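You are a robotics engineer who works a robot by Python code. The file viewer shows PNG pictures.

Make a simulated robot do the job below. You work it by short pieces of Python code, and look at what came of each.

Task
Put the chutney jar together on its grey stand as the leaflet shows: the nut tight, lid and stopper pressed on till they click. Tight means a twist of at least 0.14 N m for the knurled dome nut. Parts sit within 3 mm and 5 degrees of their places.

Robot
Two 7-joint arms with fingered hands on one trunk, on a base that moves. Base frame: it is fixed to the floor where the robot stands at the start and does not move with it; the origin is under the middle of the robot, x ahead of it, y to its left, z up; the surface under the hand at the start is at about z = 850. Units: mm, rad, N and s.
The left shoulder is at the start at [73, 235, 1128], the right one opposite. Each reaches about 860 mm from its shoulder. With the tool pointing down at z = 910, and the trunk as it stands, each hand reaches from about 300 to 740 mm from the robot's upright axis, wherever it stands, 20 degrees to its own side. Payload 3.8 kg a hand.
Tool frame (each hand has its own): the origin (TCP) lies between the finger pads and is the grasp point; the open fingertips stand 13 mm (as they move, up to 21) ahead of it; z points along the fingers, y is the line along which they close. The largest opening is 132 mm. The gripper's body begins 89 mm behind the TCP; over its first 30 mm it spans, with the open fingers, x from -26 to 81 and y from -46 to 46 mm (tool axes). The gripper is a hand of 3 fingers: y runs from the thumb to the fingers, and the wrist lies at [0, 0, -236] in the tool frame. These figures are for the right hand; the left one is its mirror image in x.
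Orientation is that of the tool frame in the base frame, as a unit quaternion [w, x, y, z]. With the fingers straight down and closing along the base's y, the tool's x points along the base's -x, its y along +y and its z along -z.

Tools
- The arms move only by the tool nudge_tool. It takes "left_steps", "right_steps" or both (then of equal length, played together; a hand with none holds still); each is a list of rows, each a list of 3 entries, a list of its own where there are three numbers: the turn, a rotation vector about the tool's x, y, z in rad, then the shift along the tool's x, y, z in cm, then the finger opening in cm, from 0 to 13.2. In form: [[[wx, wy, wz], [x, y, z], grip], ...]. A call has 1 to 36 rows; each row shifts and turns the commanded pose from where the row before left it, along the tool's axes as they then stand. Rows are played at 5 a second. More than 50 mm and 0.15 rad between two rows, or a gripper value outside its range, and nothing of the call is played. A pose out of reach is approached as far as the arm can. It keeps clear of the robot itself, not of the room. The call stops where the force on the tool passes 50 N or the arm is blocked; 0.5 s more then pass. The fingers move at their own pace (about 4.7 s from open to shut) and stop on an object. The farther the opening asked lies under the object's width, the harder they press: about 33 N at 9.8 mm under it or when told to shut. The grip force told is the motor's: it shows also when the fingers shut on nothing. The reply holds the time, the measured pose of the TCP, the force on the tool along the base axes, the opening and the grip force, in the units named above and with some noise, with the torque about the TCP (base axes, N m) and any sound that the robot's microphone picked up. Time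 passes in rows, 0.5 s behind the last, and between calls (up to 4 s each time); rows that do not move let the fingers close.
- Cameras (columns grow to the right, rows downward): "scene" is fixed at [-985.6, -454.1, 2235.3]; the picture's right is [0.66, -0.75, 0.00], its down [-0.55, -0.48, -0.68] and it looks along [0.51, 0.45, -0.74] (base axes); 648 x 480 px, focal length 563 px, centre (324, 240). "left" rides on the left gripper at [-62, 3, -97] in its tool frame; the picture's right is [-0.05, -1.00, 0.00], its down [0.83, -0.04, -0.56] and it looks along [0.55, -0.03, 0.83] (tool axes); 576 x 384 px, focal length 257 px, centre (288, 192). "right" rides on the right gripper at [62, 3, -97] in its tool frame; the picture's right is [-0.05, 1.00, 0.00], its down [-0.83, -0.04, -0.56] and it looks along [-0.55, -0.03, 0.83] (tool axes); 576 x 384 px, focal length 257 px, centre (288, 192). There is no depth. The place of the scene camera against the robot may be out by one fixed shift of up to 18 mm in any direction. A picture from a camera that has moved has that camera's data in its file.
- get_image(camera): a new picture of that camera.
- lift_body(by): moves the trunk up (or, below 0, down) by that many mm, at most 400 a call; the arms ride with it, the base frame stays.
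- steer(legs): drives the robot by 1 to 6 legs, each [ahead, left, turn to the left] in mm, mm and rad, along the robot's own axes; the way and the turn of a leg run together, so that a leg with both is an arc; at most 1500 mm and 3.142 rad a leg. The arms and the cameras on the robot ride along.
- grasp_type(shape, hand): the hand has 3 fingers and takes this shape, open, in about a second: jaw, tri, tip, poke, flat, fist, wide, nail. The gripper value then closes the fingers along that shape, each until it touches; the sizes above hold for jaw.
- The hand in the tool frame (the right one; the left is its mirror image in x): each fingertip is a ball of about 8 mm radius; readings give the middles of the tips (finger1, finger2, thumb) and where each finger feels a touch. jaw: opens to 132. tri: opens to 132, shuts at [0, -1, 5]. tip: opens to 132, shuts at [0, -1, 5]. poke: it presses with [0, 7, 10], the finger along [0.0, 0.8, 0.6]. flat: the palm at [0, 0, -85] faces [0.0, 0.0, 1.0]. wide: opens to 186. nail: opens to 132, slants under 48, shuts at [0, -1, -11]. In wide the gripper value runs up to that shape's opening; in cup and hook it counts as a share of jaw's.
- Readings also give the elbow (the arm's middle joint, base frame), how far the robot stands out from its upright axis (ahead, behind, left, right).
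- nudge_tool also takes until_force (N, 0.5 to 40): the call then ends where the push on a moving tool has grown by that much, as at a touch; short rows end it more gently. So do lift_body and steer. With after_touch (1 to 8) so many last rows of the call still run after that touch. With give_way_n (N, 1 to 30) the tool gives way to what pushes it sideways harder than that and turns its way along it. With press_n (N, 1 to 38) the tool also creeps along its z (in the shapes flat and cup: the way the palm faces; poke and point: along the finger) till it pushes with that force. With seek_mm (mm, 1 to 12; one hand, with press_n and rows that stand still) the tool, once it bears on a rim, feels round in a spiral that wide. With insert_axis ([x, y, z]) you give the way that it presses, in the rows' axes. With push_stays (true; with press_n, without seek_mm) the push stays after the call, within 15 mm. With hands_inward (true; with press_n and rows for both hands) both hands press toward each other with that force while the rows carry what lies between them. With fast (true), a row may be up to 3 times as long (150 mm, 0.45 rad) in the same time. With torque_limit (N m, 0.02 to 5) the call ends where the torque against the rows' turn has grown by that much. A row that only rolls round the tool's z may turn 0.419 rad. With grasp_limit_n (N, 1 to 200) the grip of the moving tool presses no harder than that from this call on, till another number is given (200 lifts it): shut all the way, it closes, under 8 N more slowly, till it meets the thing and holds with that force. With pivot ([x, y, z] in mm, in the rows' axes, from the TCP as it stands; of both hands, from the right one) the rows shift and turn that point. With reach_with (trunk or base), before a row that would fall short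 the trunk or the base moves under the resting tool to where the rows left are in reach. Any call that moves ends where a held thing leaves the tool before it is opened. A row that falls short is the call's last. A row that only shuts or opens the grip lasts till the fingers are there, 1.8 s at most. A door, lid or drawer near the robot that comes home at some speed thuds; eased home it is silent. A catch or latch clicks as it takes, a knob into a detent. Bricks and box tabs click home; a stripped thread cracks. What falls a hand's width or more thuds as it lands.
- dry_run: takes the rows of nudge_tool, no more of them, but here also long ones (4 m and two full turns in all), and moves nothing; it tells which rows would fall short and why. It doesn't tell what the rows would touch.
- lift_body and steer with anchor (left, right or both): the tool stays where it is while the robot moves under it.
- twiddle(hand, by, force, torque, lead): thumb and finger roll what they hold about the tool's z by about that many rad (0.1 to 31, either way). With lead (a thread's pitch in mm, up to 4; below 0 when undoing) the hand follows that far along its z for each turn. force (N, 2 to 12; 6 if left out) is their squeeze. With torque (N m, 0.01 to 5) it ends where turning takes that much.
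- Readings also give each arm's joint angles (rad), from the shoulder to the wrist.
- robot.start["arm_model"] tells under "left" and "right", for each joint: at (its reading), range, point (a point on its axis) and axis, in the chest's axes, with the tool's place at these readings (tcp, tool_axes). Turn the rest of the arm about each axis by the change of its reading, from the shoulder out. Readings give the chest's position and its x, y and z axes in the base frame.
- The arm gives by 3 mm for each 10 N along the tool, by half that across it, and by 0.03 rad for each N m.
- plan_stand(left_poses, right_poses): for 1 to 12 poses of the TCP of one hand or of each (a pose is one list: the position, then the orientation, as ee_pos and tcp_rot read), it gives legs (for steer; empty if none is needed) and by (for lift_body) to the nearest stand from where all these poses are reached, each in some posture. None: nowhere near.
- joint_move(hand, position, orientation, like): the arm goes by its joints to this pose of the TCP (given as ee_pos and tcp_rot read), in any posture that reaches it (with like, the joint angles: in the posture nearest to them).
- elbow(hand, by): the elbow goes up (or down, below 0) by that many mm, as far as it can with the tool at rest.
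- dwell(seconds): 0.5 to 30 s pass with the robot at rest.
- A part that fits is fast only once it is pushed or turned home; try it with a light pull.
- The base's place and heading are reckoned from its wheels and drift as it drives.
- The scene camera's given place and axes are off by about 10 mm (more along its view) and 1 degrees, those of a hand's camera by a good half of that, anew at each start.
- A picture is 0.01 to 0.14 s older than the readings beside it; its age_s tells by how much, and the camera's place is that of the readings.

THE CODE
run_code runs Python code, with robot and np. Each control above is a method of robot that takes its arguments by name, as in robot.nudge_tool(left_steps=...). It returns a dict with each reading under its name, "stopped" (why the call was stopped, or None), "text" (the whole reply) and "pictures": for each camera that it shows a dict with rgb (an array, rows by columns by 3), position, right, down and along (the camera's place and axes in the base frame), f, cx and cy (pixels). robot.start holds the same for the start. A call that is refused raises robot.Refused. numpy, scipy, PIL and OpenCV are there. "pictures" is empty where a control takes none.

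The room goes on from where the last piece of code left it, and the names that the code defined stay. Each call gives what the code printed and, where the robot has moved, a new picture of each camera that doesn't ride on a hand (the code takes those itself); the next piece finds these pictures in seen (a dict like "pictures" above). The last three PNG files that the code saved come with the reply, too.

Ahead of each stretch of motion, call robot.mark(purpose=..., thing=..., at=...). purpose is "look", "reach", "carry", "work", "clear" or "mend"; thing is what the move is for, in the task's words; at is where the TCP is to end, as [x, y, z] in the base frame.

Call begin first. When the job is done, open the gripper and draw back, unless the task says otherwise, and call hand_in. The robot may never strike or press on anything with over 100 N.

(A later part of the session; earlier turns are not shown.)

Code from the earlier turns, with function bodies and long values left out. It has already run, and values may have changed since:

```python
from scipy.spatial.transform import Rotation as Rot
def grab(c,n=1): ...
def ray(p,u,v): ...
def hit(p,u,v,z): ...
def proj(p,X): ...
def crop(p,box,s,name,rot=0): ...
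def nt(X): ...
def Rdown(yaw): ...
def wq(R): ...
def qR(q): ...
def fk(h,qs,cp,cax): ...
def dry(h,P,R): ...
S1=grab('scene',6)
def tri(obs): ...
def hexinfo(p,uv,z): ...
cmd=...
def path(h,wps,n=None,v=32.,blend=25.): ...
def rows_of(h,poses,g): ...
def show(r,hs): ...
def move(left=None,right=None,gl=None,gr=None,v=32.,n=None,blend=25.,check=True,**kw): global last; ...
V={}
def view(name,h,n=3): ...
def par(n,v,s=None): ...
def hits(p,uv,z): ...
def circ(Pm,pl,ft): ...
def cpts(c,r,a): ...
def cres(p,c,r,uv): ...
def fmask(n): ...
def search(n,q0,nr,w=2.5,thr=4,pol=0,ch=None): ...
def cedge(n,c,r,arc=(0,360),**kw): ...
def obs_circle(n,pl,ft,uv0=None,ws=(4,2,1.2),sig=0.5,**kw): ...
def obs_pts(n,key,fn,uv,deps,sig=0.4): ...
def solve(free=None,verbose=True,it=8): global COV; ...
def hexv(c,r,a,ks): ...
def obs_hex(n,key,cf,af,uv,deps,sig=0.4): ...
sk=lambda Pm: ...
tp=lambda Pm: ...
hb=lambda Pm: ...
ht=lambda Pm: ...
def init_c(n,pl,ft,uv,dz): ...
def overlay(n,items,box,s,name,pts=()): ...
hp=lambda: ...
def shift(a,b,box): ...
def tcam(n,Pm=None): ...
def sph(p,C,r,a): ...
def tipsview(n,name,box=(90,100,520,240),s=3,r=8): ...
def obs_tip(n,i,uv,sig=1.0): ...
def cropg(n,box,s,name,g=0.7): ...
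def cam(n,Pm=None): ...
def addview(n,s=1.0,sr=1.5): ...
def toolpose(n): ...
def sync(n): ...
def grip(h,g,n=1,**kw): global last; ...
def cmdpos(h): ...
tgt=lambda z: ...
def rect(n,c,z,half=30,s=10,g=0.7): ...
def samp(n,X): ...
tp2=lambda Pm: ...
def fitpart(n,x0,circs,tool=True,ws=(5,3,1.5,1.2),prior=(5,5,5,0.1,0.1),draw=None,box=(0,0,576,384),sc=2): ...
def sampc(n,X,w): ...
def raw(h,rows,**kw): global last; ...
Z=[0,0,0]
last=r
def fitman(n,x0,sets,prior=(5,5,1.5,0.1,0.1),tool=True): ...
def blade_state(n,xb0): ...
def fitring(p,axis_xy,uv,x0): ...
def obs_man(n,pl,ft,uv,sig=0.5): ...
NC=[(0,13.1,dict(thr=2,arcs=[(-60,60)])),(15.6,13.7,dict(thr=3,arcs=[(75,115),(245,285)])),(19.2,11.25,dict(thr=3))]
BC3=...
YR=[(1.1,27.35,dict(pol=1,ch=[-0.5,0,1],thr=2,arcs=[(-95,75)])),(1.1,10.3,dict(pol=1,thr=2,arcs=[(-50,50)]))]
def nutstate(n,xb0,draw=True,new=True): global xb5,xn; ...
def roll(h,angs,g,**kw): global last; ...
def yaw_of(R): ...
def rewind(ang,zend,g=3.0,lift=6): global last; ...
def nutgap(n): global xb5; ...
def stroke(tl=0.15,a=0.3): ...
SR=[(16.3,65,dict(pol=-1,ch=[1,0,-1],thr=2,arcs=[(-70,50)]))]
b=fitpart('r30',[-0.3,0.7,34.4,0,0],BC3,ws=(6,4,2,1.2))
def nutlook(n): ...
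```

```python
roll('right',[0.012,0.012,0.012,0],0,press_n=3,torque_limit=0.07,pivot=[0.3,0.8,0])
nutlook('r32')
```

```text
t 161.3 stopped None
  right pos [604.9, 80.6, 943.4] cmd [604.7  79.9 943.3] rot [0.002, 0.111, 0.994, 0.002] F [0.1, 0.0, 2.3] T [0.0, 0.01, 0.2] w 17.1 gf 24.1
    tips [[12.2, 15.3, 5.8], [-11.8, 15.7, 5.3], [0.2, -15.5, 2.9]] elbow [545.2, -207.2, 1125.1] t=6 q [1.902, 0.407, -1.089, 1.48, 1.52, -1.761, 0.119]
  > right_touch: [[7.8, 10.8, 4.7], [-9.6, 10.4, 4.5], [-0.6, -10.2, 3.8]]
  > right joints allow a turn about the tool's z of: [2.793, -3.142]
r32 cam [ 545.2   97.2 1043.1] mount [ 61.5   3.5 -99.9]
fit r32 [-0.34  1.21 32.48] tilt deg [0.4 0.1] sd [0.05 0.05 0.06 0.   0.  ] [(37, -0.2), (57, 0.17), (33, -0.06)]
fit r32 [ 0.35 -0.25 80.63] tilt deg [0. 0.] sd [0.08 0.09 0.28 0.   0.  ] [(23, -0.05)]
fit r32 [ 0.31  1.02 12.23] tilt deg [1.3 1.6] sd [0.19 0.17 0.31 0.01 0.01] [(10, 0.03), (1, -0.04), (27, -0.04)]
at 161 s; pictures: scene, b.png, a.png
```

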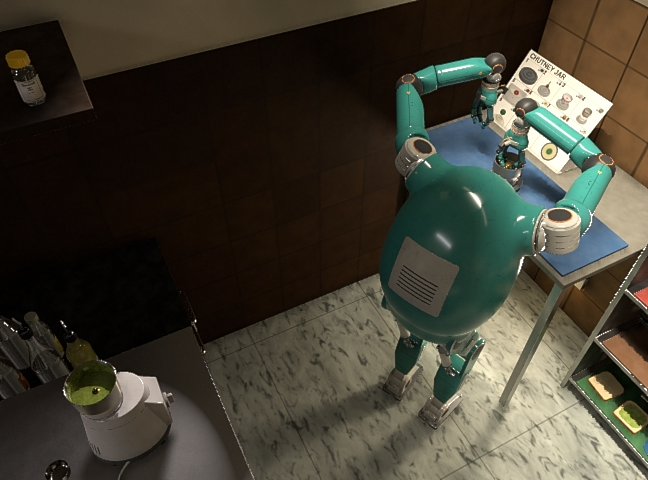

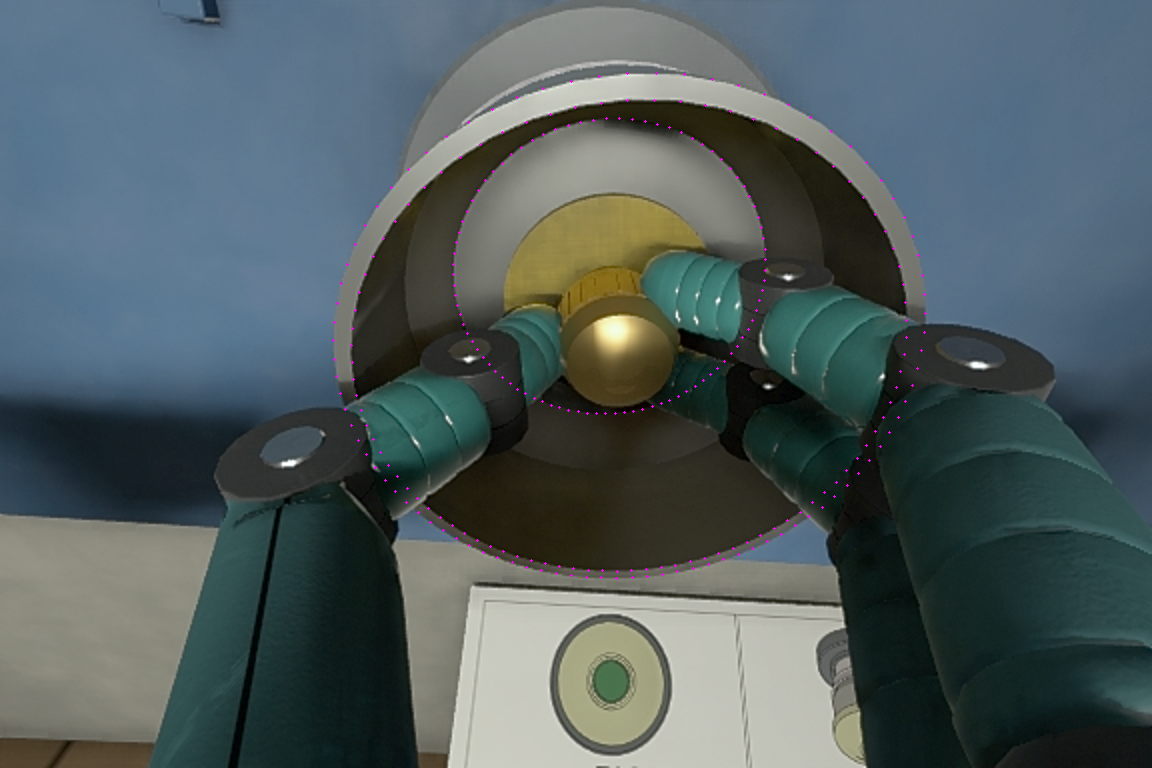

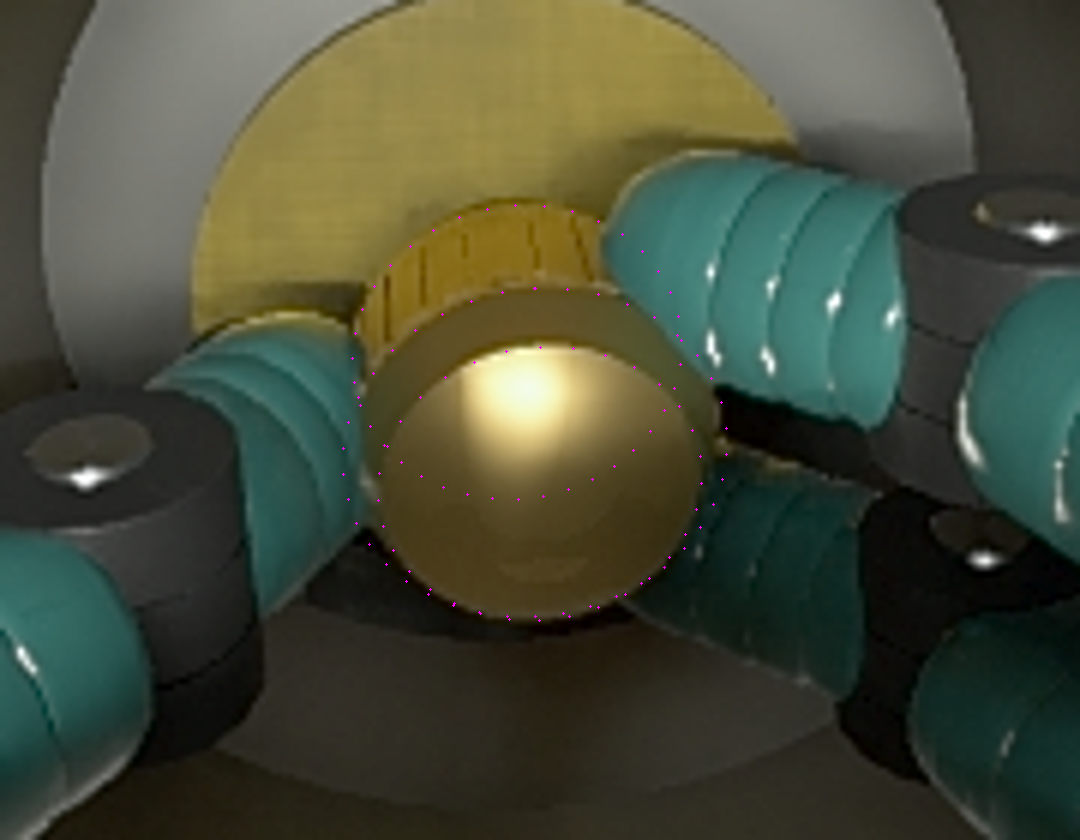

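```python
cropg('L1',(485,175,576,255),11,'a.png',1.0); cropg('R0',(265,15,365,122),9,'b.png',0.8); cropg('r3',(0,220,90,325),9,'c.png',0.7)
print(tri([(cam('L1'),1112/2,461/2),(cam('R0'),632/2,151/2)]))
```

```text
(array([ 475.02601396, -151.27134076,  900.02681131]), [array([-0.8,  0.4]), array([-0.5,  0.8])])
at 161 s; pictures: a.png, b.png, c.png
```

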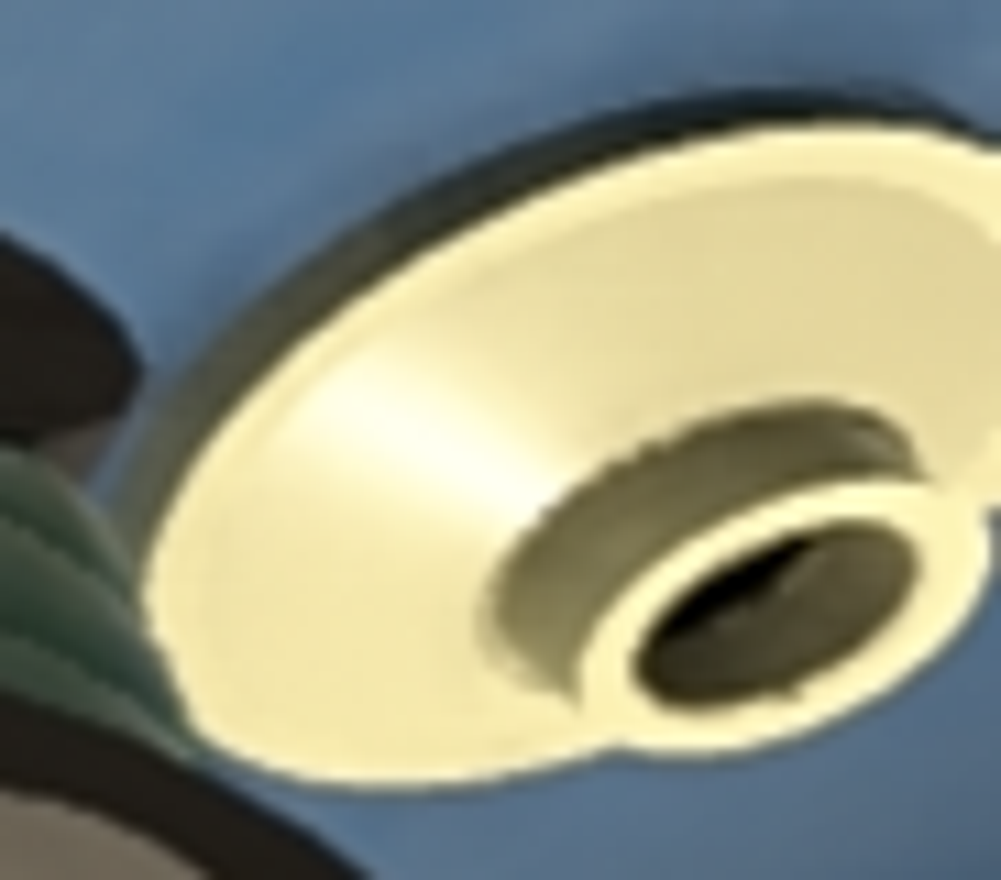

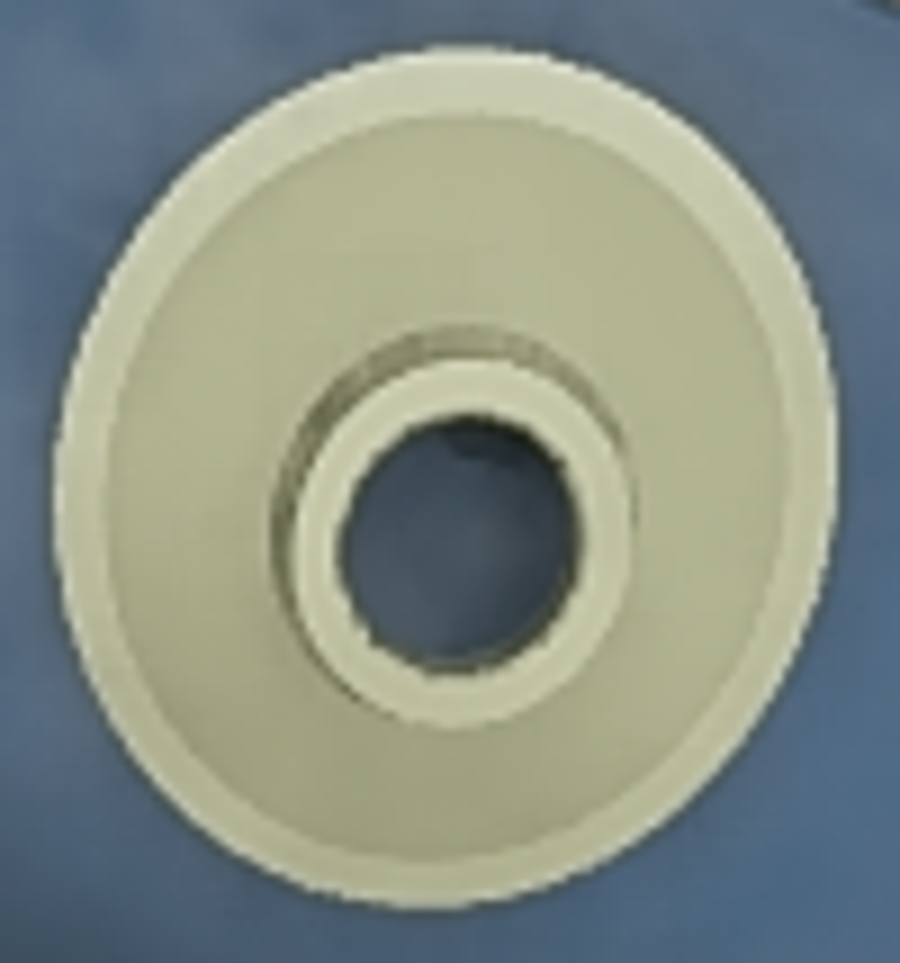

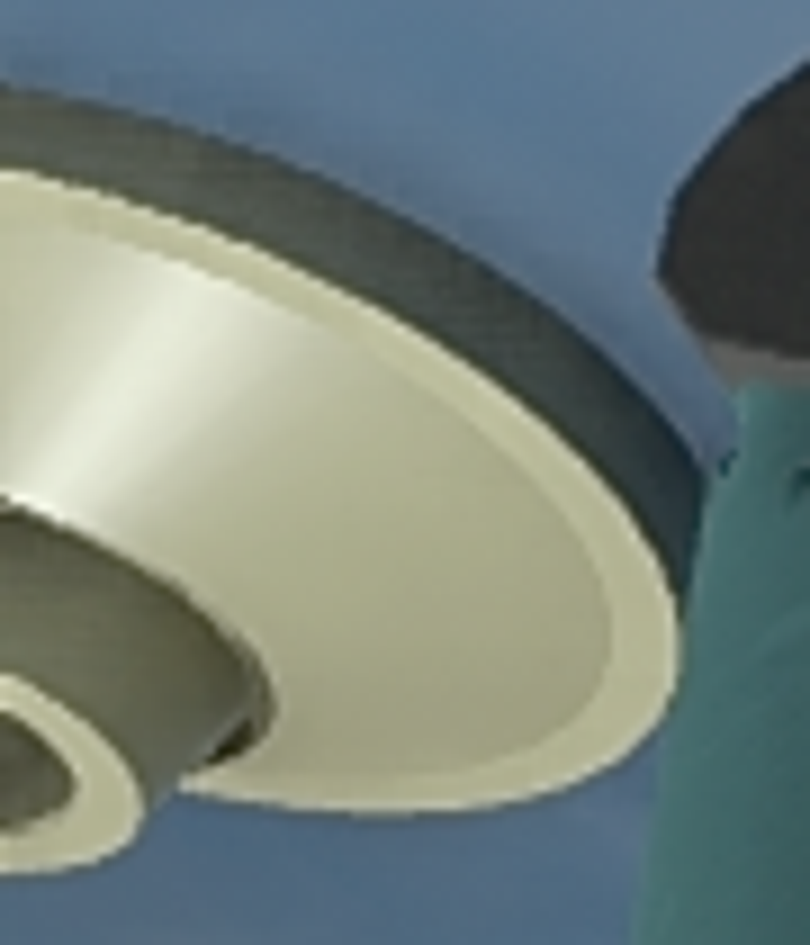

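```python
par('lid',[475,-151]); par('lb',[0,58],[0.3,9]); par('lt',[9,58]); par('lc0',[9,50]); par('lc1',[22,25]); par('lc2',[35,22]); par('lh',[35,16])
o=[265,15]; f=lambda l:np.array(l)/9+o
obs_man('R0','lid','lt',f([(53,490),(838,440),(470,45),(420,909),(200,160),(720,155),(700,770),(150,770)]))
obs_man('R0','lid','lc0',f([(107,500),(790,450),(470,113),(420,862)]))
obs_man('R0','lid','lc1',f([(270,520),(470,324),(638,500),(330,390)]))
obs_man('R0','lid','lc2',f([(295,550),(470,359),(632,530),(455,728)]))
obs_man('R0','lid','lh',f([(337,550),(470,413),(585,540),(455,677)]))
o=[0,220]
obs_man('r3','lid','lb',f([(5,85),(200,130),(400,225),(600,365),(690,470)]))
obs_man('r3','lid','lt',f([(5,168),(200,218),(400,318),(600,490),(680,660),(590,778),(390,815),(200,793)]))
obs_man('r3','lid','lc0',f([(60,228),(300,315),(520,470),(613,630),(540,735),(380,774)]))
obs_man('r3','lid','lc1',f([(5,500),(150,565),(240,640),(276,710),(230,762)]))
obs_man('r3','lid','lc2',f([(5,675),(90,735),(143,812),(100,860),(10,876)]))
obs_man('r3','lid','lh',f([(5,710),(76,785),(10,832)]))
o=[485,175]; f=lambda l:np.array(l)/11+o
obs_man('L1','lid','lt',f([(147,600),(400,270),(820,124),(400,788),(230,750),(250,410)]),0.8)
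obs_man('L1','lid','lc2',f([(583,690),(700,560),(880,483),(988,550),(700,757),(880,680)]),0.8)
obs_man('L1','lid','lh',f([(632,660),(740,565),(860,517),(922,570),(700,713),(840,660)]),0.8)
solve(verbose=False,it=12)
for n,arc in [('r2',(-10,60)),('r9',(-30,30)),('r10',(-15,35)),('r12',(0,80)),('l15',(40,140))]: obs_circle(n,'lid','lt',pol=-1,ch=[1,0,0],ws=(3,2,1.2),thr=12,arc=arc)
solve(verbose=['lid','lb','lt','lc0','lc1','lc2','lh','mat','cam_right','cam_left','green','gtop'])
cropg('r6',(480,65,576,155),10,'a.png',0.55); cropg('R0',(430,200,466,236),24,'b.png',0.5); crop(S1,(505,150,527,170),40,'c.png')
```

```text
r2 lid lt n 19 c [ 475.6 -151.   873.5] r 56.91 rms 0.10
r9 lid lt n 21 c [ 474.8 -151.   873.5] r 57.59 rms 0.09
r10 lid lt n 18 c [ 475.6 -149.2  873.5] r 56.97 rms 0.14
r12 lid lt n 36 c [ 475.1 -151.   873.5] r 57.48 rms 0.11
l15 lid lt n 41 c [ 474.8 -151.2  873.5] r 57.37 rms 0.09
cam_left [ 0.0099  0.0089  0.0054 -0.8759  0.2934 -2.3209] +- [0.0013 0.0013 0.0014 0.4291 0.5105 0.7146]
cam_right [ 0.0059  0.0021 -0.0032 -7.7512  6.5323  2.2041] +- [0.0012 0.0012 0.0014 0.2795 0.3981 0.7332]
mat [864.95] +- [0.8]
green [737.59 107.42] +- [0.4 0.4]
gtop [19.61 18.18] +- [0.3 0.1]
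lid [ 475.19 -150.77] +- [0.6 0.6]
lb [ 0.  57.9] +- [0.3 0.8]
lt [ 8.62 57.36] +- [0.5 0.2]
lc0 [ 8.49 49.89] +- [0.5 0.3]
lc1 [23.8 26.1] +- [0.5 0.3]
lc2 [36.89 23.24] +- [0.5 0.2]
lh [36.16 16.75] +- [0.5 0.2]
bad {('L1', 'sock'): 1.1, ('R1', 'tip'): 1.8, ('l2', 'hb'): 1.3, ('l2', 'ht'): 1.2, ('r2', 'ht'): 1.0, ('r3', 'tip'): 1.1, ('R0', 'lid', 'lt'): 1.1, ('r3', 'lid', 'lb'): 1.1}
at 161 s; pictures: a.png, b.png, c.png
```

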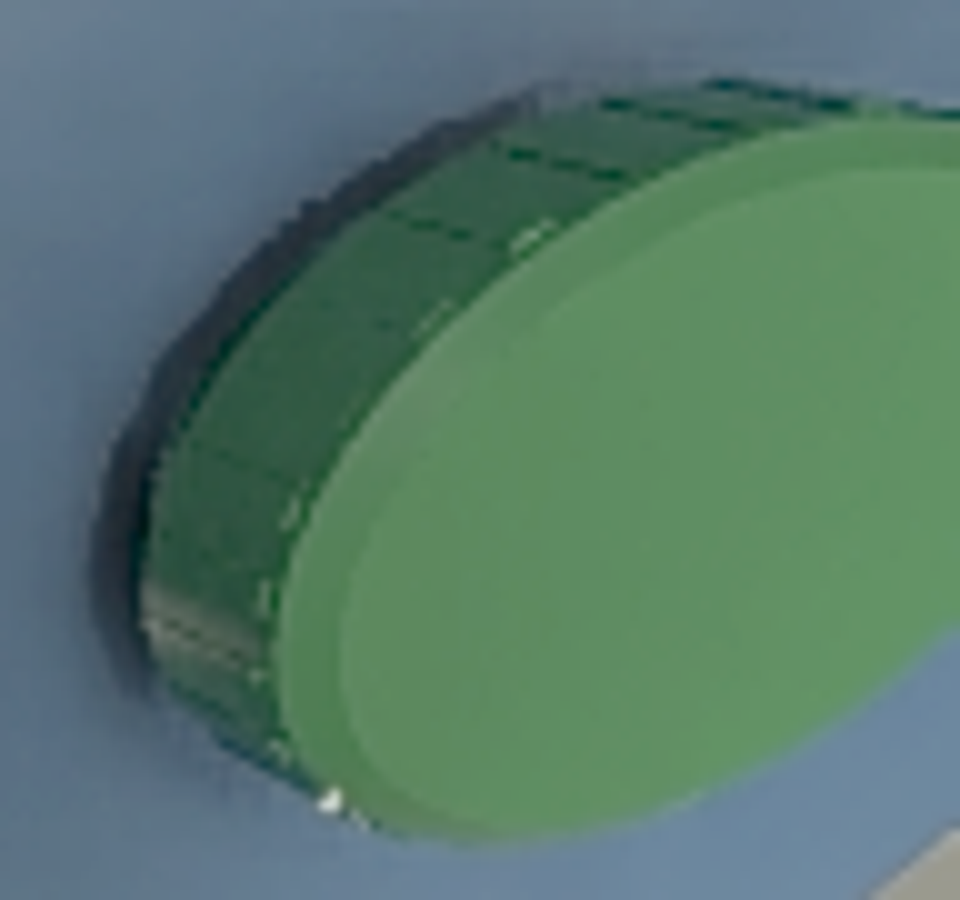

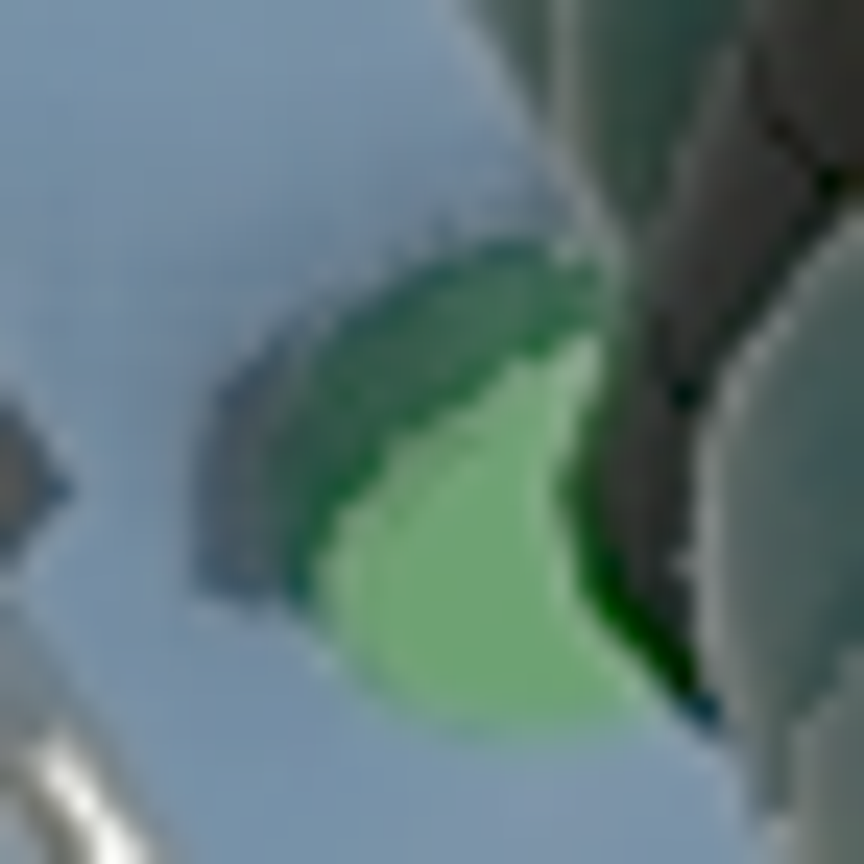

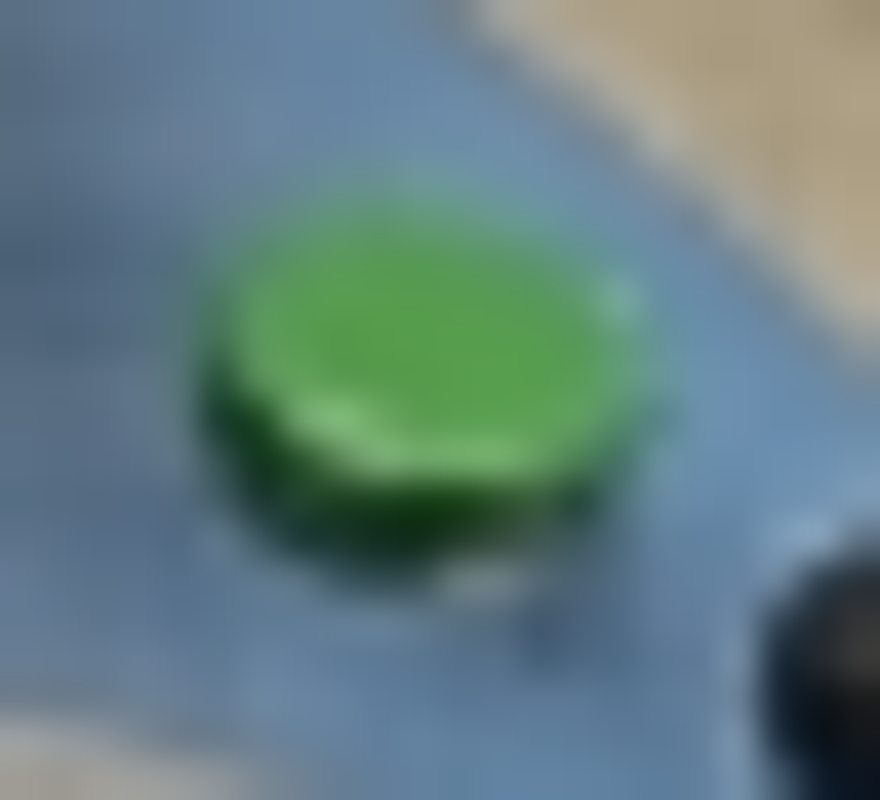

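```python
robot.mark(purpose="clear",thing="knurled dome nut",at=[604.7,80,1000])
raw('right',[[Z,Z,2.5]])
nutlook('r33')
fitpart('r33',[-0.2,1,13.5,0,0.0],NC,prior=(.05,3,3,.003,.003),ws=(3,2,1.2))
robot.mark(purpose="reach",thing="lid",at=[475,-151.3,900.5])
cmd['right']['R']=Rdown(yaw_of(qR(last['right_tcp_rot'])))
move(right=[([604.7,80,1003],None),([520,-70,990],None),([475,-151.3,950],Rdown(-0.5)),([475,-151.3,922],None)],n=15,gr=[2.5,2.7,3.2]+[6.2]*12,blend=18)
view('r34','right'); addview('r34')
LC=[(8.6,57.4,dict(pol=-1,ch=[1,0,0],thr=5,arcs=[(-75,60),(130,235)])),(8.5,49.9,dict(thr=1.5,arcs=[(-75,60),(130,235)])),(36.8,23.2,dict(thr=2,arcs=[(-60,50)])),(36.8,16.7,dict(pol=1,ch=[1,0,0],thr=5))]
xl=fitpart('r34',[0,0.5,57,0,0],LC,draw='c.png',ws=(6,4,2,1.2))
```

```text
t 162.6 stopped None
  right pos [604.2, 80.7, 943.6] cmd [604.8  80.6 943.3] rot [0.002, 0.118, 0.993, 0.002] F [-0.1, 0.4, 0.4] T [-0.01, 0.01, 0.04] w 24.8 gf 0.0
    tips [[11.7, 18.7, 5.4], [-12.5, 18.6, 5.4], [0.9, -20.9, 3.3]] elbow [540.7, -209.4, 1125.1] t=3 q [1.901, 0.407, -1.091, 1.48, 1.518, -1.759, 0.131]
  > left_mean force: [-0.06, 0.08, -0.09]
  > right_mean force: [0.27, -0.53, 1.4]
  > right joints allow a turn about the tool's z of: [2.793, -3.142]
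r33 cam [ 544.6   97.  1040. ] mount [ 61.4   2.3 -96.6]
fit r33 [-0.15  0.77 30.91] tilt deg [0.3 0.1] sd [0.05 0.05 0.06 0.   0.  ] [(37, -0.2), (57, 0.16), (32, -0.04)]
fit r33 [ 0.49 -0.52 79.07] tilt deg [0. 0.] sd [0.08 0.09 0.28 0.   0.  ] [(22, 0.06)]
fit r33 [ 0.25  0.41 10.8 ] tilt deg [1.  1.5] sd [0.19 0.17 0.31 0.01 0.01] [(13, 0.08), (31, -0.04)]
fit r33 [-0.19  0.79 11.11] tilt deg [-0.   0.6] sd [0.05 0.09 0.19 0.   0.01] [(13, 0.53), (31, -0.06)]
t 166.1 stopped None
  right pos [474.7, -151.8, 922.0] cmd [ 475.  -151.3  922. ] rot [0.002, 0.247, 0.969, 0.0] F [-0.5, 0.0, -0.3] T [0.01, -0.02, 0.0] w 61.4 gf 0.1
    tips [[11.7, 39.4, 4.9], [-12.3, 38.1, 5.0], [-0.7, -40.1, 3.9]] elbow [459.2, -448.2, 1146.6] t=-248 q [1.691, 1.201, -1.077, 2.44, 1.689, -1.602, 0.557]
  > right joints allow a turn about the tool's z of: [2.443, -3.491]
r34 cam [ 421.5 -119.2 1020.4] mount [ 61.9   3.3 -98.6]
fit r34 [ 0.04  1.2  58.48] tilt deg [ 0.1 -0. ] sd [0.05 0.05 0.11 0.   0.  ] [(57, -0.21), (60, 0.43), (22, -0.29), (38, -0.56)]
at 166 s; pictures: scene, b.png, a.png, c.png
```

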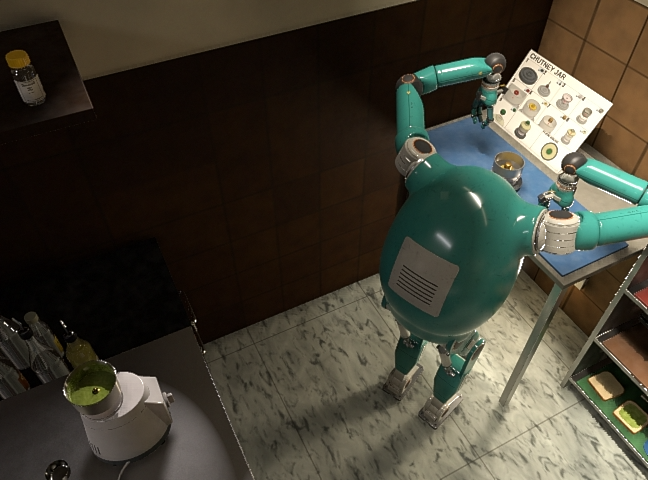

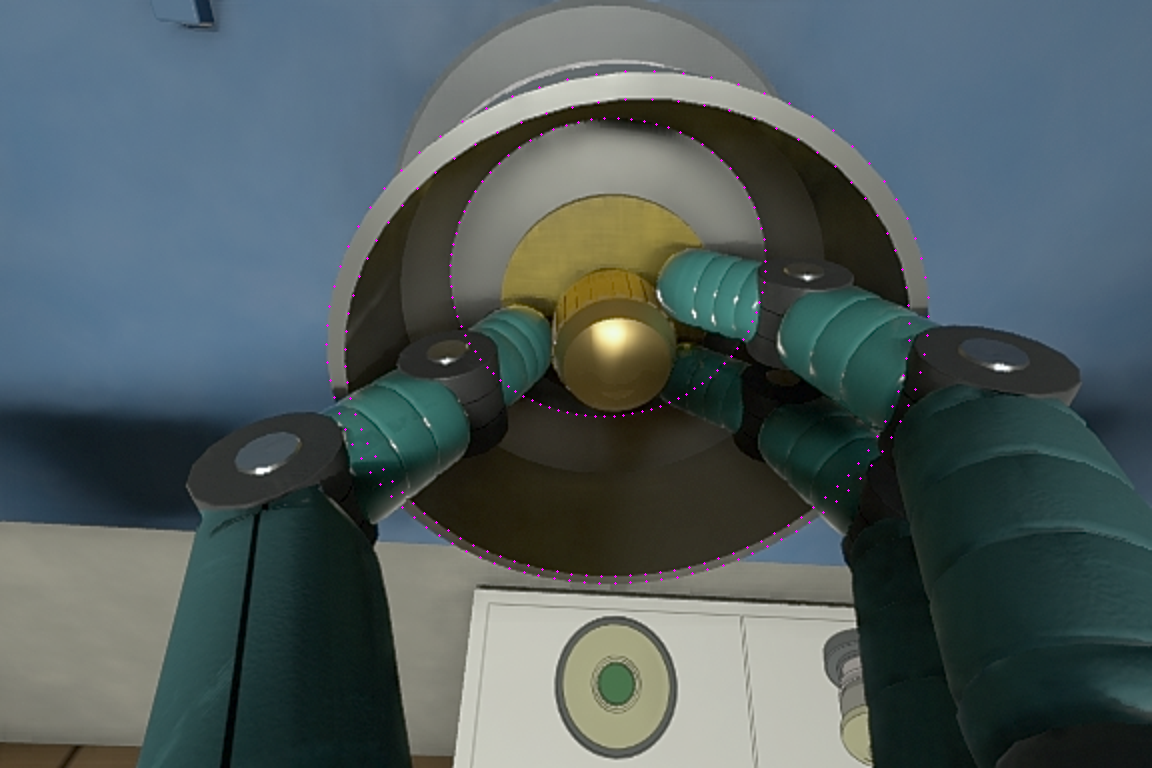

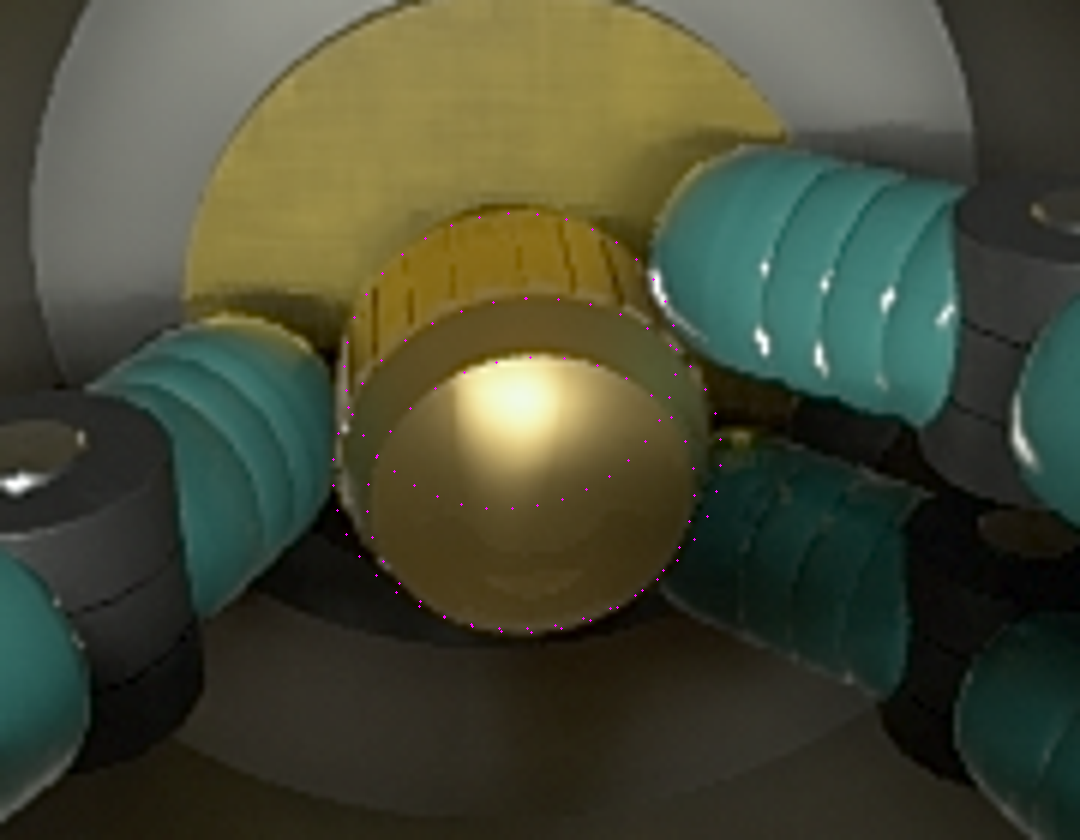

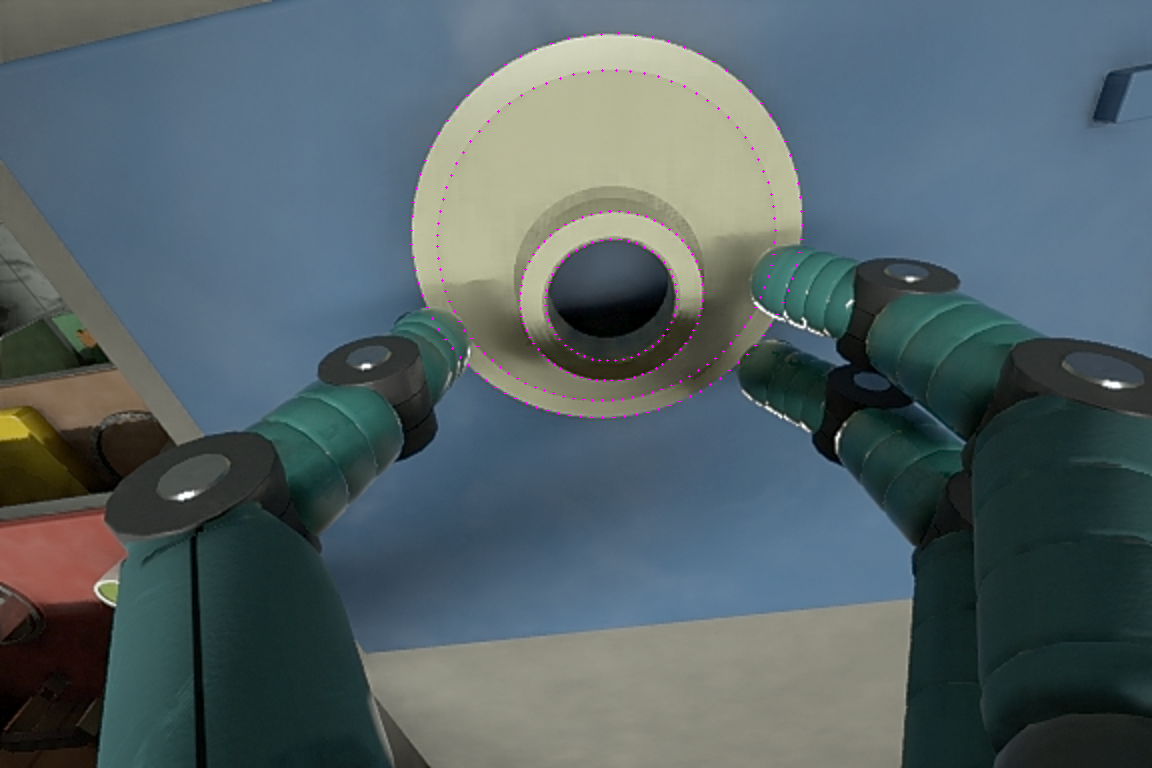

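```python
raw('right',[[Z,[0,0.03,0.8],5.6],[Z,[0,0.03,0.9],5.6],[Z,[0,0,0.55],5.6],[Z,Z,5.6],[Z,Z,0],[Z,Z,0]],grasp_limit_n=16)
view('r35','right'); addview('r35'); xl=fitpart('r35',[0,0.6,36,0,0],LC,ws=(6,4,2,1.2))
robot.mark(purpose="carry",thing="lid",at=[605,81,995])
raw('right',[[Z,[0,0,-0.15],0],[Z,[0,0,-0.2],0],[Z,[0,0,-0.3],0],[Z,[0,0,-0.4],0]])
view('r36','right'); addview('r36'); xl=fitpart('r36',xl,LC,draw='c.png',ws=(6,4,2,1.2))
```

```text
t 168.1 stopped None
  right pos [474.3, -151.2, 900.7] cmd [ 475.  -150.9  898.7] rot [0.003, 0.247, 0.969, 0.001] F [0.9, 0.6, 1.3] T [0.08, -0.08, 0.0] w 39.8 gf 5.1
    tips [[12.7, 28.7, 4.5], [-12.5, 27.4, 4.6], [-0.1, -29.0, 4.1]] elbow [463.1, -448.8, 1134.2] t=-247 q [1.644, 1.185, -1.11, 2.443, 1.613, -1.581, 0.562]
  > left_mean force: [0.08, -0.02, 0.01]
  > right_mean force: [-0.01, 0.22, 0.49]
  > right_touch: [[7.9, 25.5, 11.0], [-6.7, 27.0, 13.9], [1.1, -21.2, 3.9]]
  > right joints allow a turn about the tool's z of: [2.443, -3.491]
r35 cam [ 422.  -119.5  997.1] mount [ 60.6   3.1 -96.7]
fit r35 [-0.12 -0.01 36.45] tilt deg [0.3 0.1] sd [0.04 0.05 0.09 0.   0.  ] [(55, -0.25), (56, 0.5), (22, -0.2), (28, -0.21)]
t 169.4 stopped None
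  right pos [475.1, -152.6, 909.8] cmd [ 475.6 -151.6  908.9] rot [0.002, 0.248, 0.969, 0.0] F [0.5, -0.6, 0.0] T [-0.02, 0.03, -0.02] w 38.6 gf 12.9
    tips [[12.7, 28.7, 4.5], [-11.6, 27.0, 5.0], [0.0, -28.1, 4.1]] elbow [463.1, -448.0, 1140.8] t=-247 q [1.663, 1.192, -1.094, 2.442, 1.648, -1.592, 0.559]
  > right_touch: [[8.1, 23.2, 7.0], [-8.1, 23.3, 7.0], [1.6, -22.3, 3.9]]
  > right joints allow a turn about the tool's z of: [2.443, -3.491]
r36 cam [ 422.  -119.2 1007.9] mount [ 62.2   3.9 -98.3]
fit r36 [ 0.48 -0.63 36.47] tilt deg [2.1 1.2] sd [0.04 0.05 0.09 0.   0.  ] [(55, -0.34), (56, 0.52), (22, -0.17), (25, -0.13)]
at 169 s; pictures: scene, c.png
```

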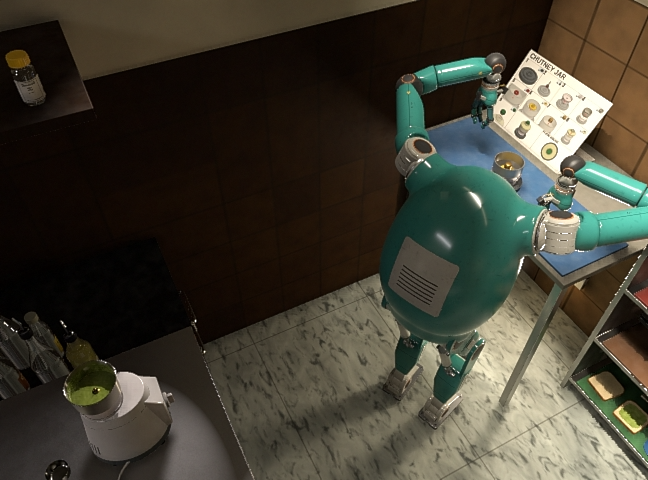

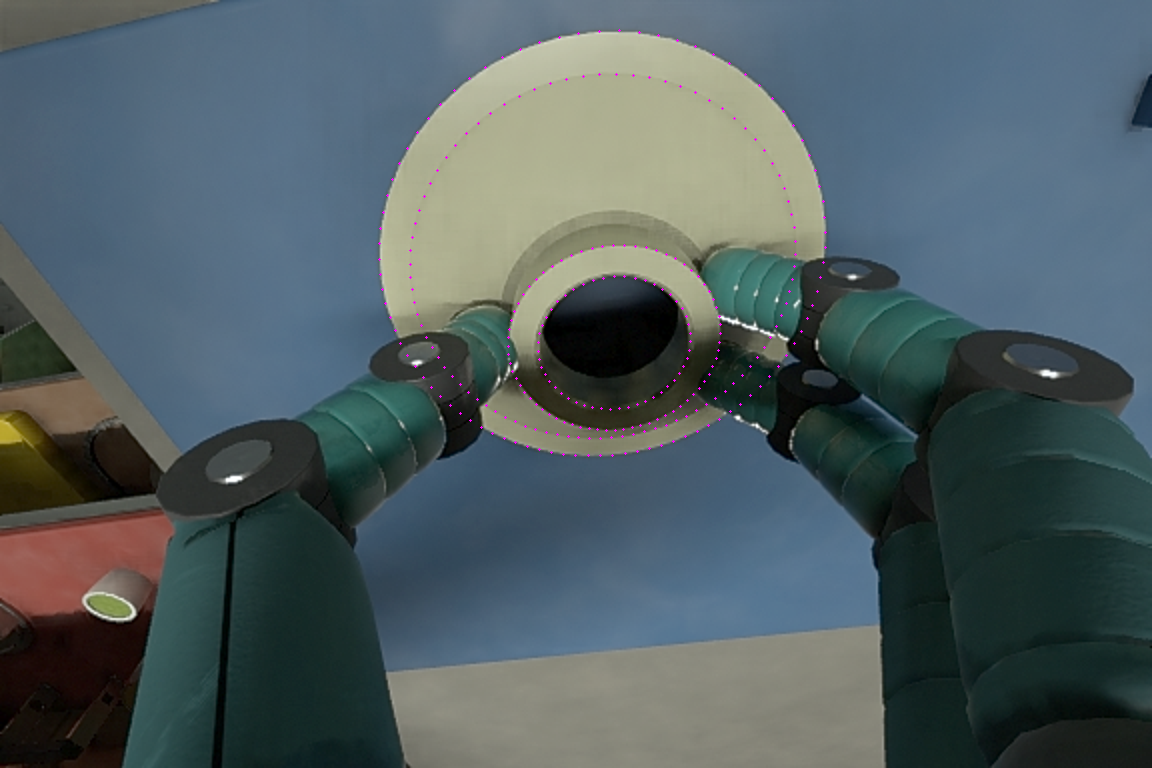

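```python
def level_pose(x,yaw,target):
    Rg=Rdown(yaw)*Rot.from_rotvec([x[3],x[4],0]).inv(); return np.array(target,float)-Rg.apply(x[:3]),Rg
pg,Rg=level_pose(xl,-0.4,[605.3,81.3,973])
move(right=[([485,-135,960],None),([535,-48,1022],Rg),([pg[0],pg[1],1022],None),(pg,None)],v=24,blend=18)
view('r37','right'); addview('r37'); print(cmdpos('right'))
xl=fitpart('r37',xl,LC,draw='c.png',ws=(6,4,2,1.2))
view('l34','left'); addview('l34'); cropg('l34',(380,60,576,300),5,'a.png')
```

```text
t 172.9 stopped None
  right pos [604.3, 83.2, 1012.3] cmd [ 604.8   80.7 1009.5] rot [0.013, 0.2, 0.98, 0.018] F [0.2, 0.2, 0.3] T [0.0, -0.03, 0.03] w 37.8 gf 15.6
    tips [[12.4, 27.5, 5.6], [-11.6, 27.0, 5.0], [0.1, -27.3, 3.9]] elbow [538.8, -211.3, 1187.7] t=0 q [2.079, 0.466, -1.136, 1.463, 1.681, -1.728, 0.3]
  > right_touch: [[7.1, 23.1, 6.7], [-9.5, 23.1, 8.1], [1.1, -20.9, 4.5]]
  > right joints allow a turn about the tool's z of: [2.793, -3.316]
r37 cam [ 545.   108.6 1108.8] mount [ 62.7   4.1 -97.6]
[ 604.25559762   81.07747102 1010.49954239]
fit r37 [ 1.14 -0.66 36.3 ] tilt deg [2.5 2.4] sd [0.05 0.06 0.1  0.   0.  ] [(46, -0.38), (49, 0.56), (21, -0.17), (29, -0.16)]
l34 cam [ 747.3  231.2 1096.6] mount [-61.9   4.6 -96.9]
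at 173 s; pictures: scene, c.png, a.png
```

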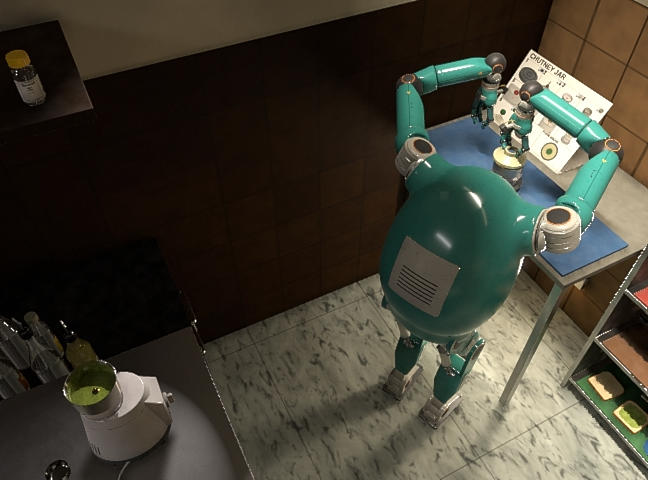

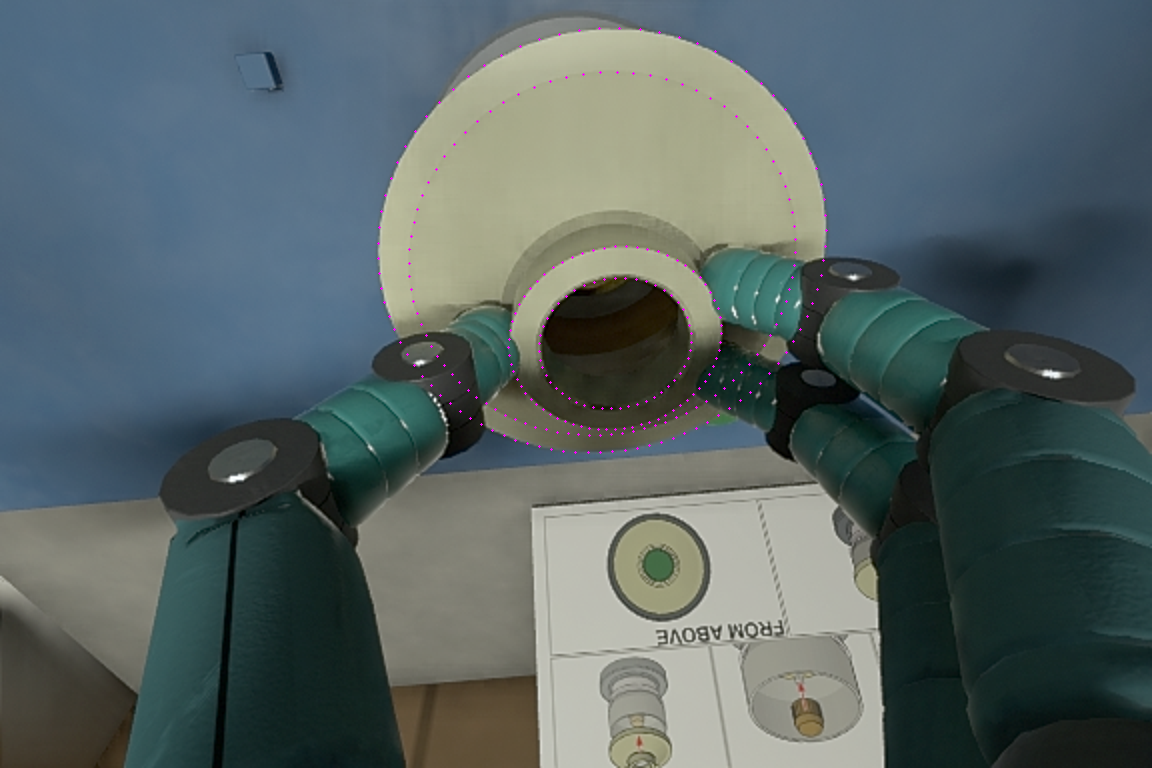

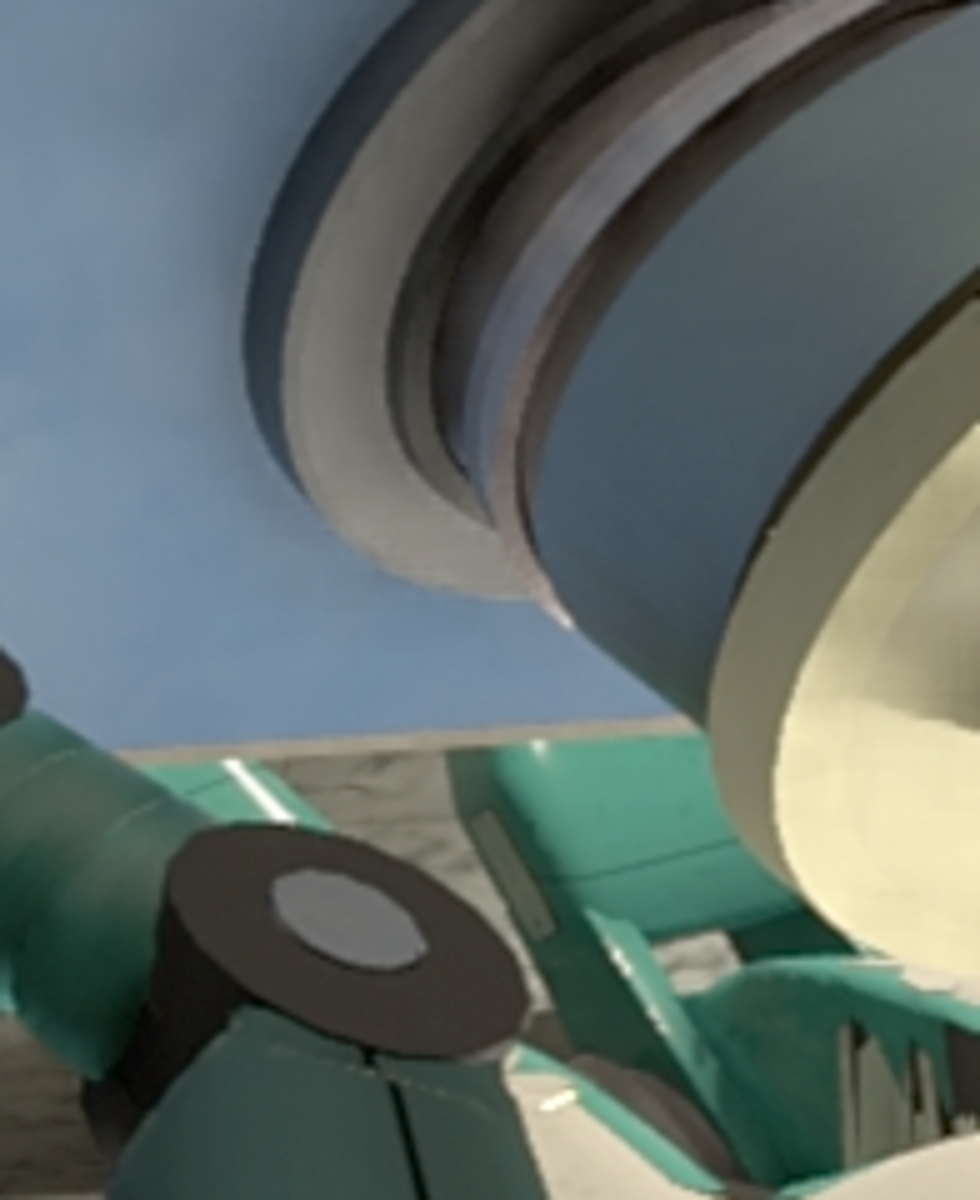

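```python
def gcent(n,u,v,R=14):
    im=V[n]['rgb'].astype(float); u0,v0=int(u)-R,int(v)-R; w=im[v0:v0+2*R,u0:u0+2*R]; m=np.clip(((w[...,1]-w[...,0])/(w[...,1]+5)-0.12)/0.2,0,1)
    yy,xx=np.mgrid[:m.shape[0],:m.shape[1]]; return np.array([u0+0.5+(m*xx).sum()/m.sum(),v0+0.5+(m*yy).sum()/m.sum()])
LG={'r1':(839,420),'r2':(1152-481,768-272),'r12':(674,586),'r14':(677,647),'r29':(501,661),'r31':(597,682),'r33':(616,683),'r37':(659,565)}
LG={n:gcent(n,u/2,v/2) for n,(u,v) in LG.items()}
X,e=tri([(cam(n),*uv) for n,uv in LG.items()]); print(X,e); par('leafc',X)
for n,uv in LG.items(): obs_pts(n,'leafc',lambda Pm:Pm['leafc'][None],uv,['leafc'],0.25)
for n in ['r29','r31','r33']:
    a=np.degrees(yaw_of(qR(V[n]['q'])))+180; obs_circle(n,'stand','srim',pol=-1,ch=[1,0,-1],ws=(3,2,1.2),thr=2,arc=(a-45,a+60))
obs_circle('r37','stand','srim',pol=-1,ch=[1,0,-1],ws=(3,2,1.2),thr=2,arc=(142,200))
solve(verbose=['stand','leafc','v_r33','v_r37','v_r31','v_r29'])
for n,b in [('r29',[-2.24,1.51,41.94,0,-.002]),('r31',[-0.34,1.16,32.65,0.003,0]),('r33',[-0.15,0.77,30.91,0.005,0.002])]:
    pt,Rt=toolpose(n); print(n,'bowl rim',pt+Rt.apply(np.array(b[:3])+Rot.from_rotvec([*b[3:],0]).apply([0,0,-53])))
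pt,Rt=toolpose('r37'); print(pt,'lid',pt+Rt.apply(xl[:3]),(Rt*Rot.from_rotvec([*xl[3:],0])).apply([0,0,1]))
overlay('r37',[('stand','srim')],(200,0,340,70),8,'a.png')
```

```text
[841.65025977  27.38786023 895.91703571] [array([-0.2, -0.3]), array([-0.3,  0. ]), array([-0.5, -0.1]), array([-0.4,  0.5]), array([0.4, 0.1]), array([-0.2, -0.8]), array([1.3, 1. ]), array([ 0.1, -0. ])]
r29 stand srim n 85 c [604.7  80.6 881.2] r 64.95 rms 0.15
r31 stand srim n 68 c [604.4  81.1 881.2] r 65.43 rms 0.14
r33 stand srim n 66 c [603.7  79.7 881.2] r 64.71 rms 0.12
r37 stand srim n 36 c [604.6  80.7 881.2] r 65.55 rms 0.10
stand [604.31  81.08] +- [0.3 0.3]
v_r29 [-0.5   0.33  0.21 -0.01 -0.08  0.82] +- [0.4 0.4 0.4 1.4 1.2 1. ]
v_r31 [ 0.25 -0.18 -0.97  0.03  0.32  0.34] +- [0.4 0.4 0.4 1.4 1.2 1. ]
v_r33 [ 0.14  1.27  0.77  0.33 -0.68  0.56] +- [0.4 0.4 0.4 1.4 1.2 1. ]
v_r37 [ 0.2   0.21 -0.17  0.12 -0.05  0.24] +- [0.4 0.4 0.5 1.4 1.3 1.1]
leafc [842.05  27.68 895.66] +- [0.7 0.4 0.9]
bad {('L1', 'sock'): 1.1, ('R1', 'tip'): 1.8, ('l2', 'hb'): 1.3, ('l2', 'ht'): 1.2, ('r3', 'tip'): 1.1, ('R0', 'lid', 'lt'): 1.1, ('r3', 'lid', 'lb'): 1.1}
r29 bowl rim [605.21615306  82.57120325 965.94073829]
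r31 bowl rim [605.02119265  82.27051637 966.05436108]
r33 bowl rim [605.04173662  82.02544785 966.00133314]
[ 604.11687413   84.40379835 1012.73154368] lid [603.97011218  85.27108258 976.41447682] [-0.02292416  0.00487988 -0.9997253 ]
at 173 s; pictures: a.png
```

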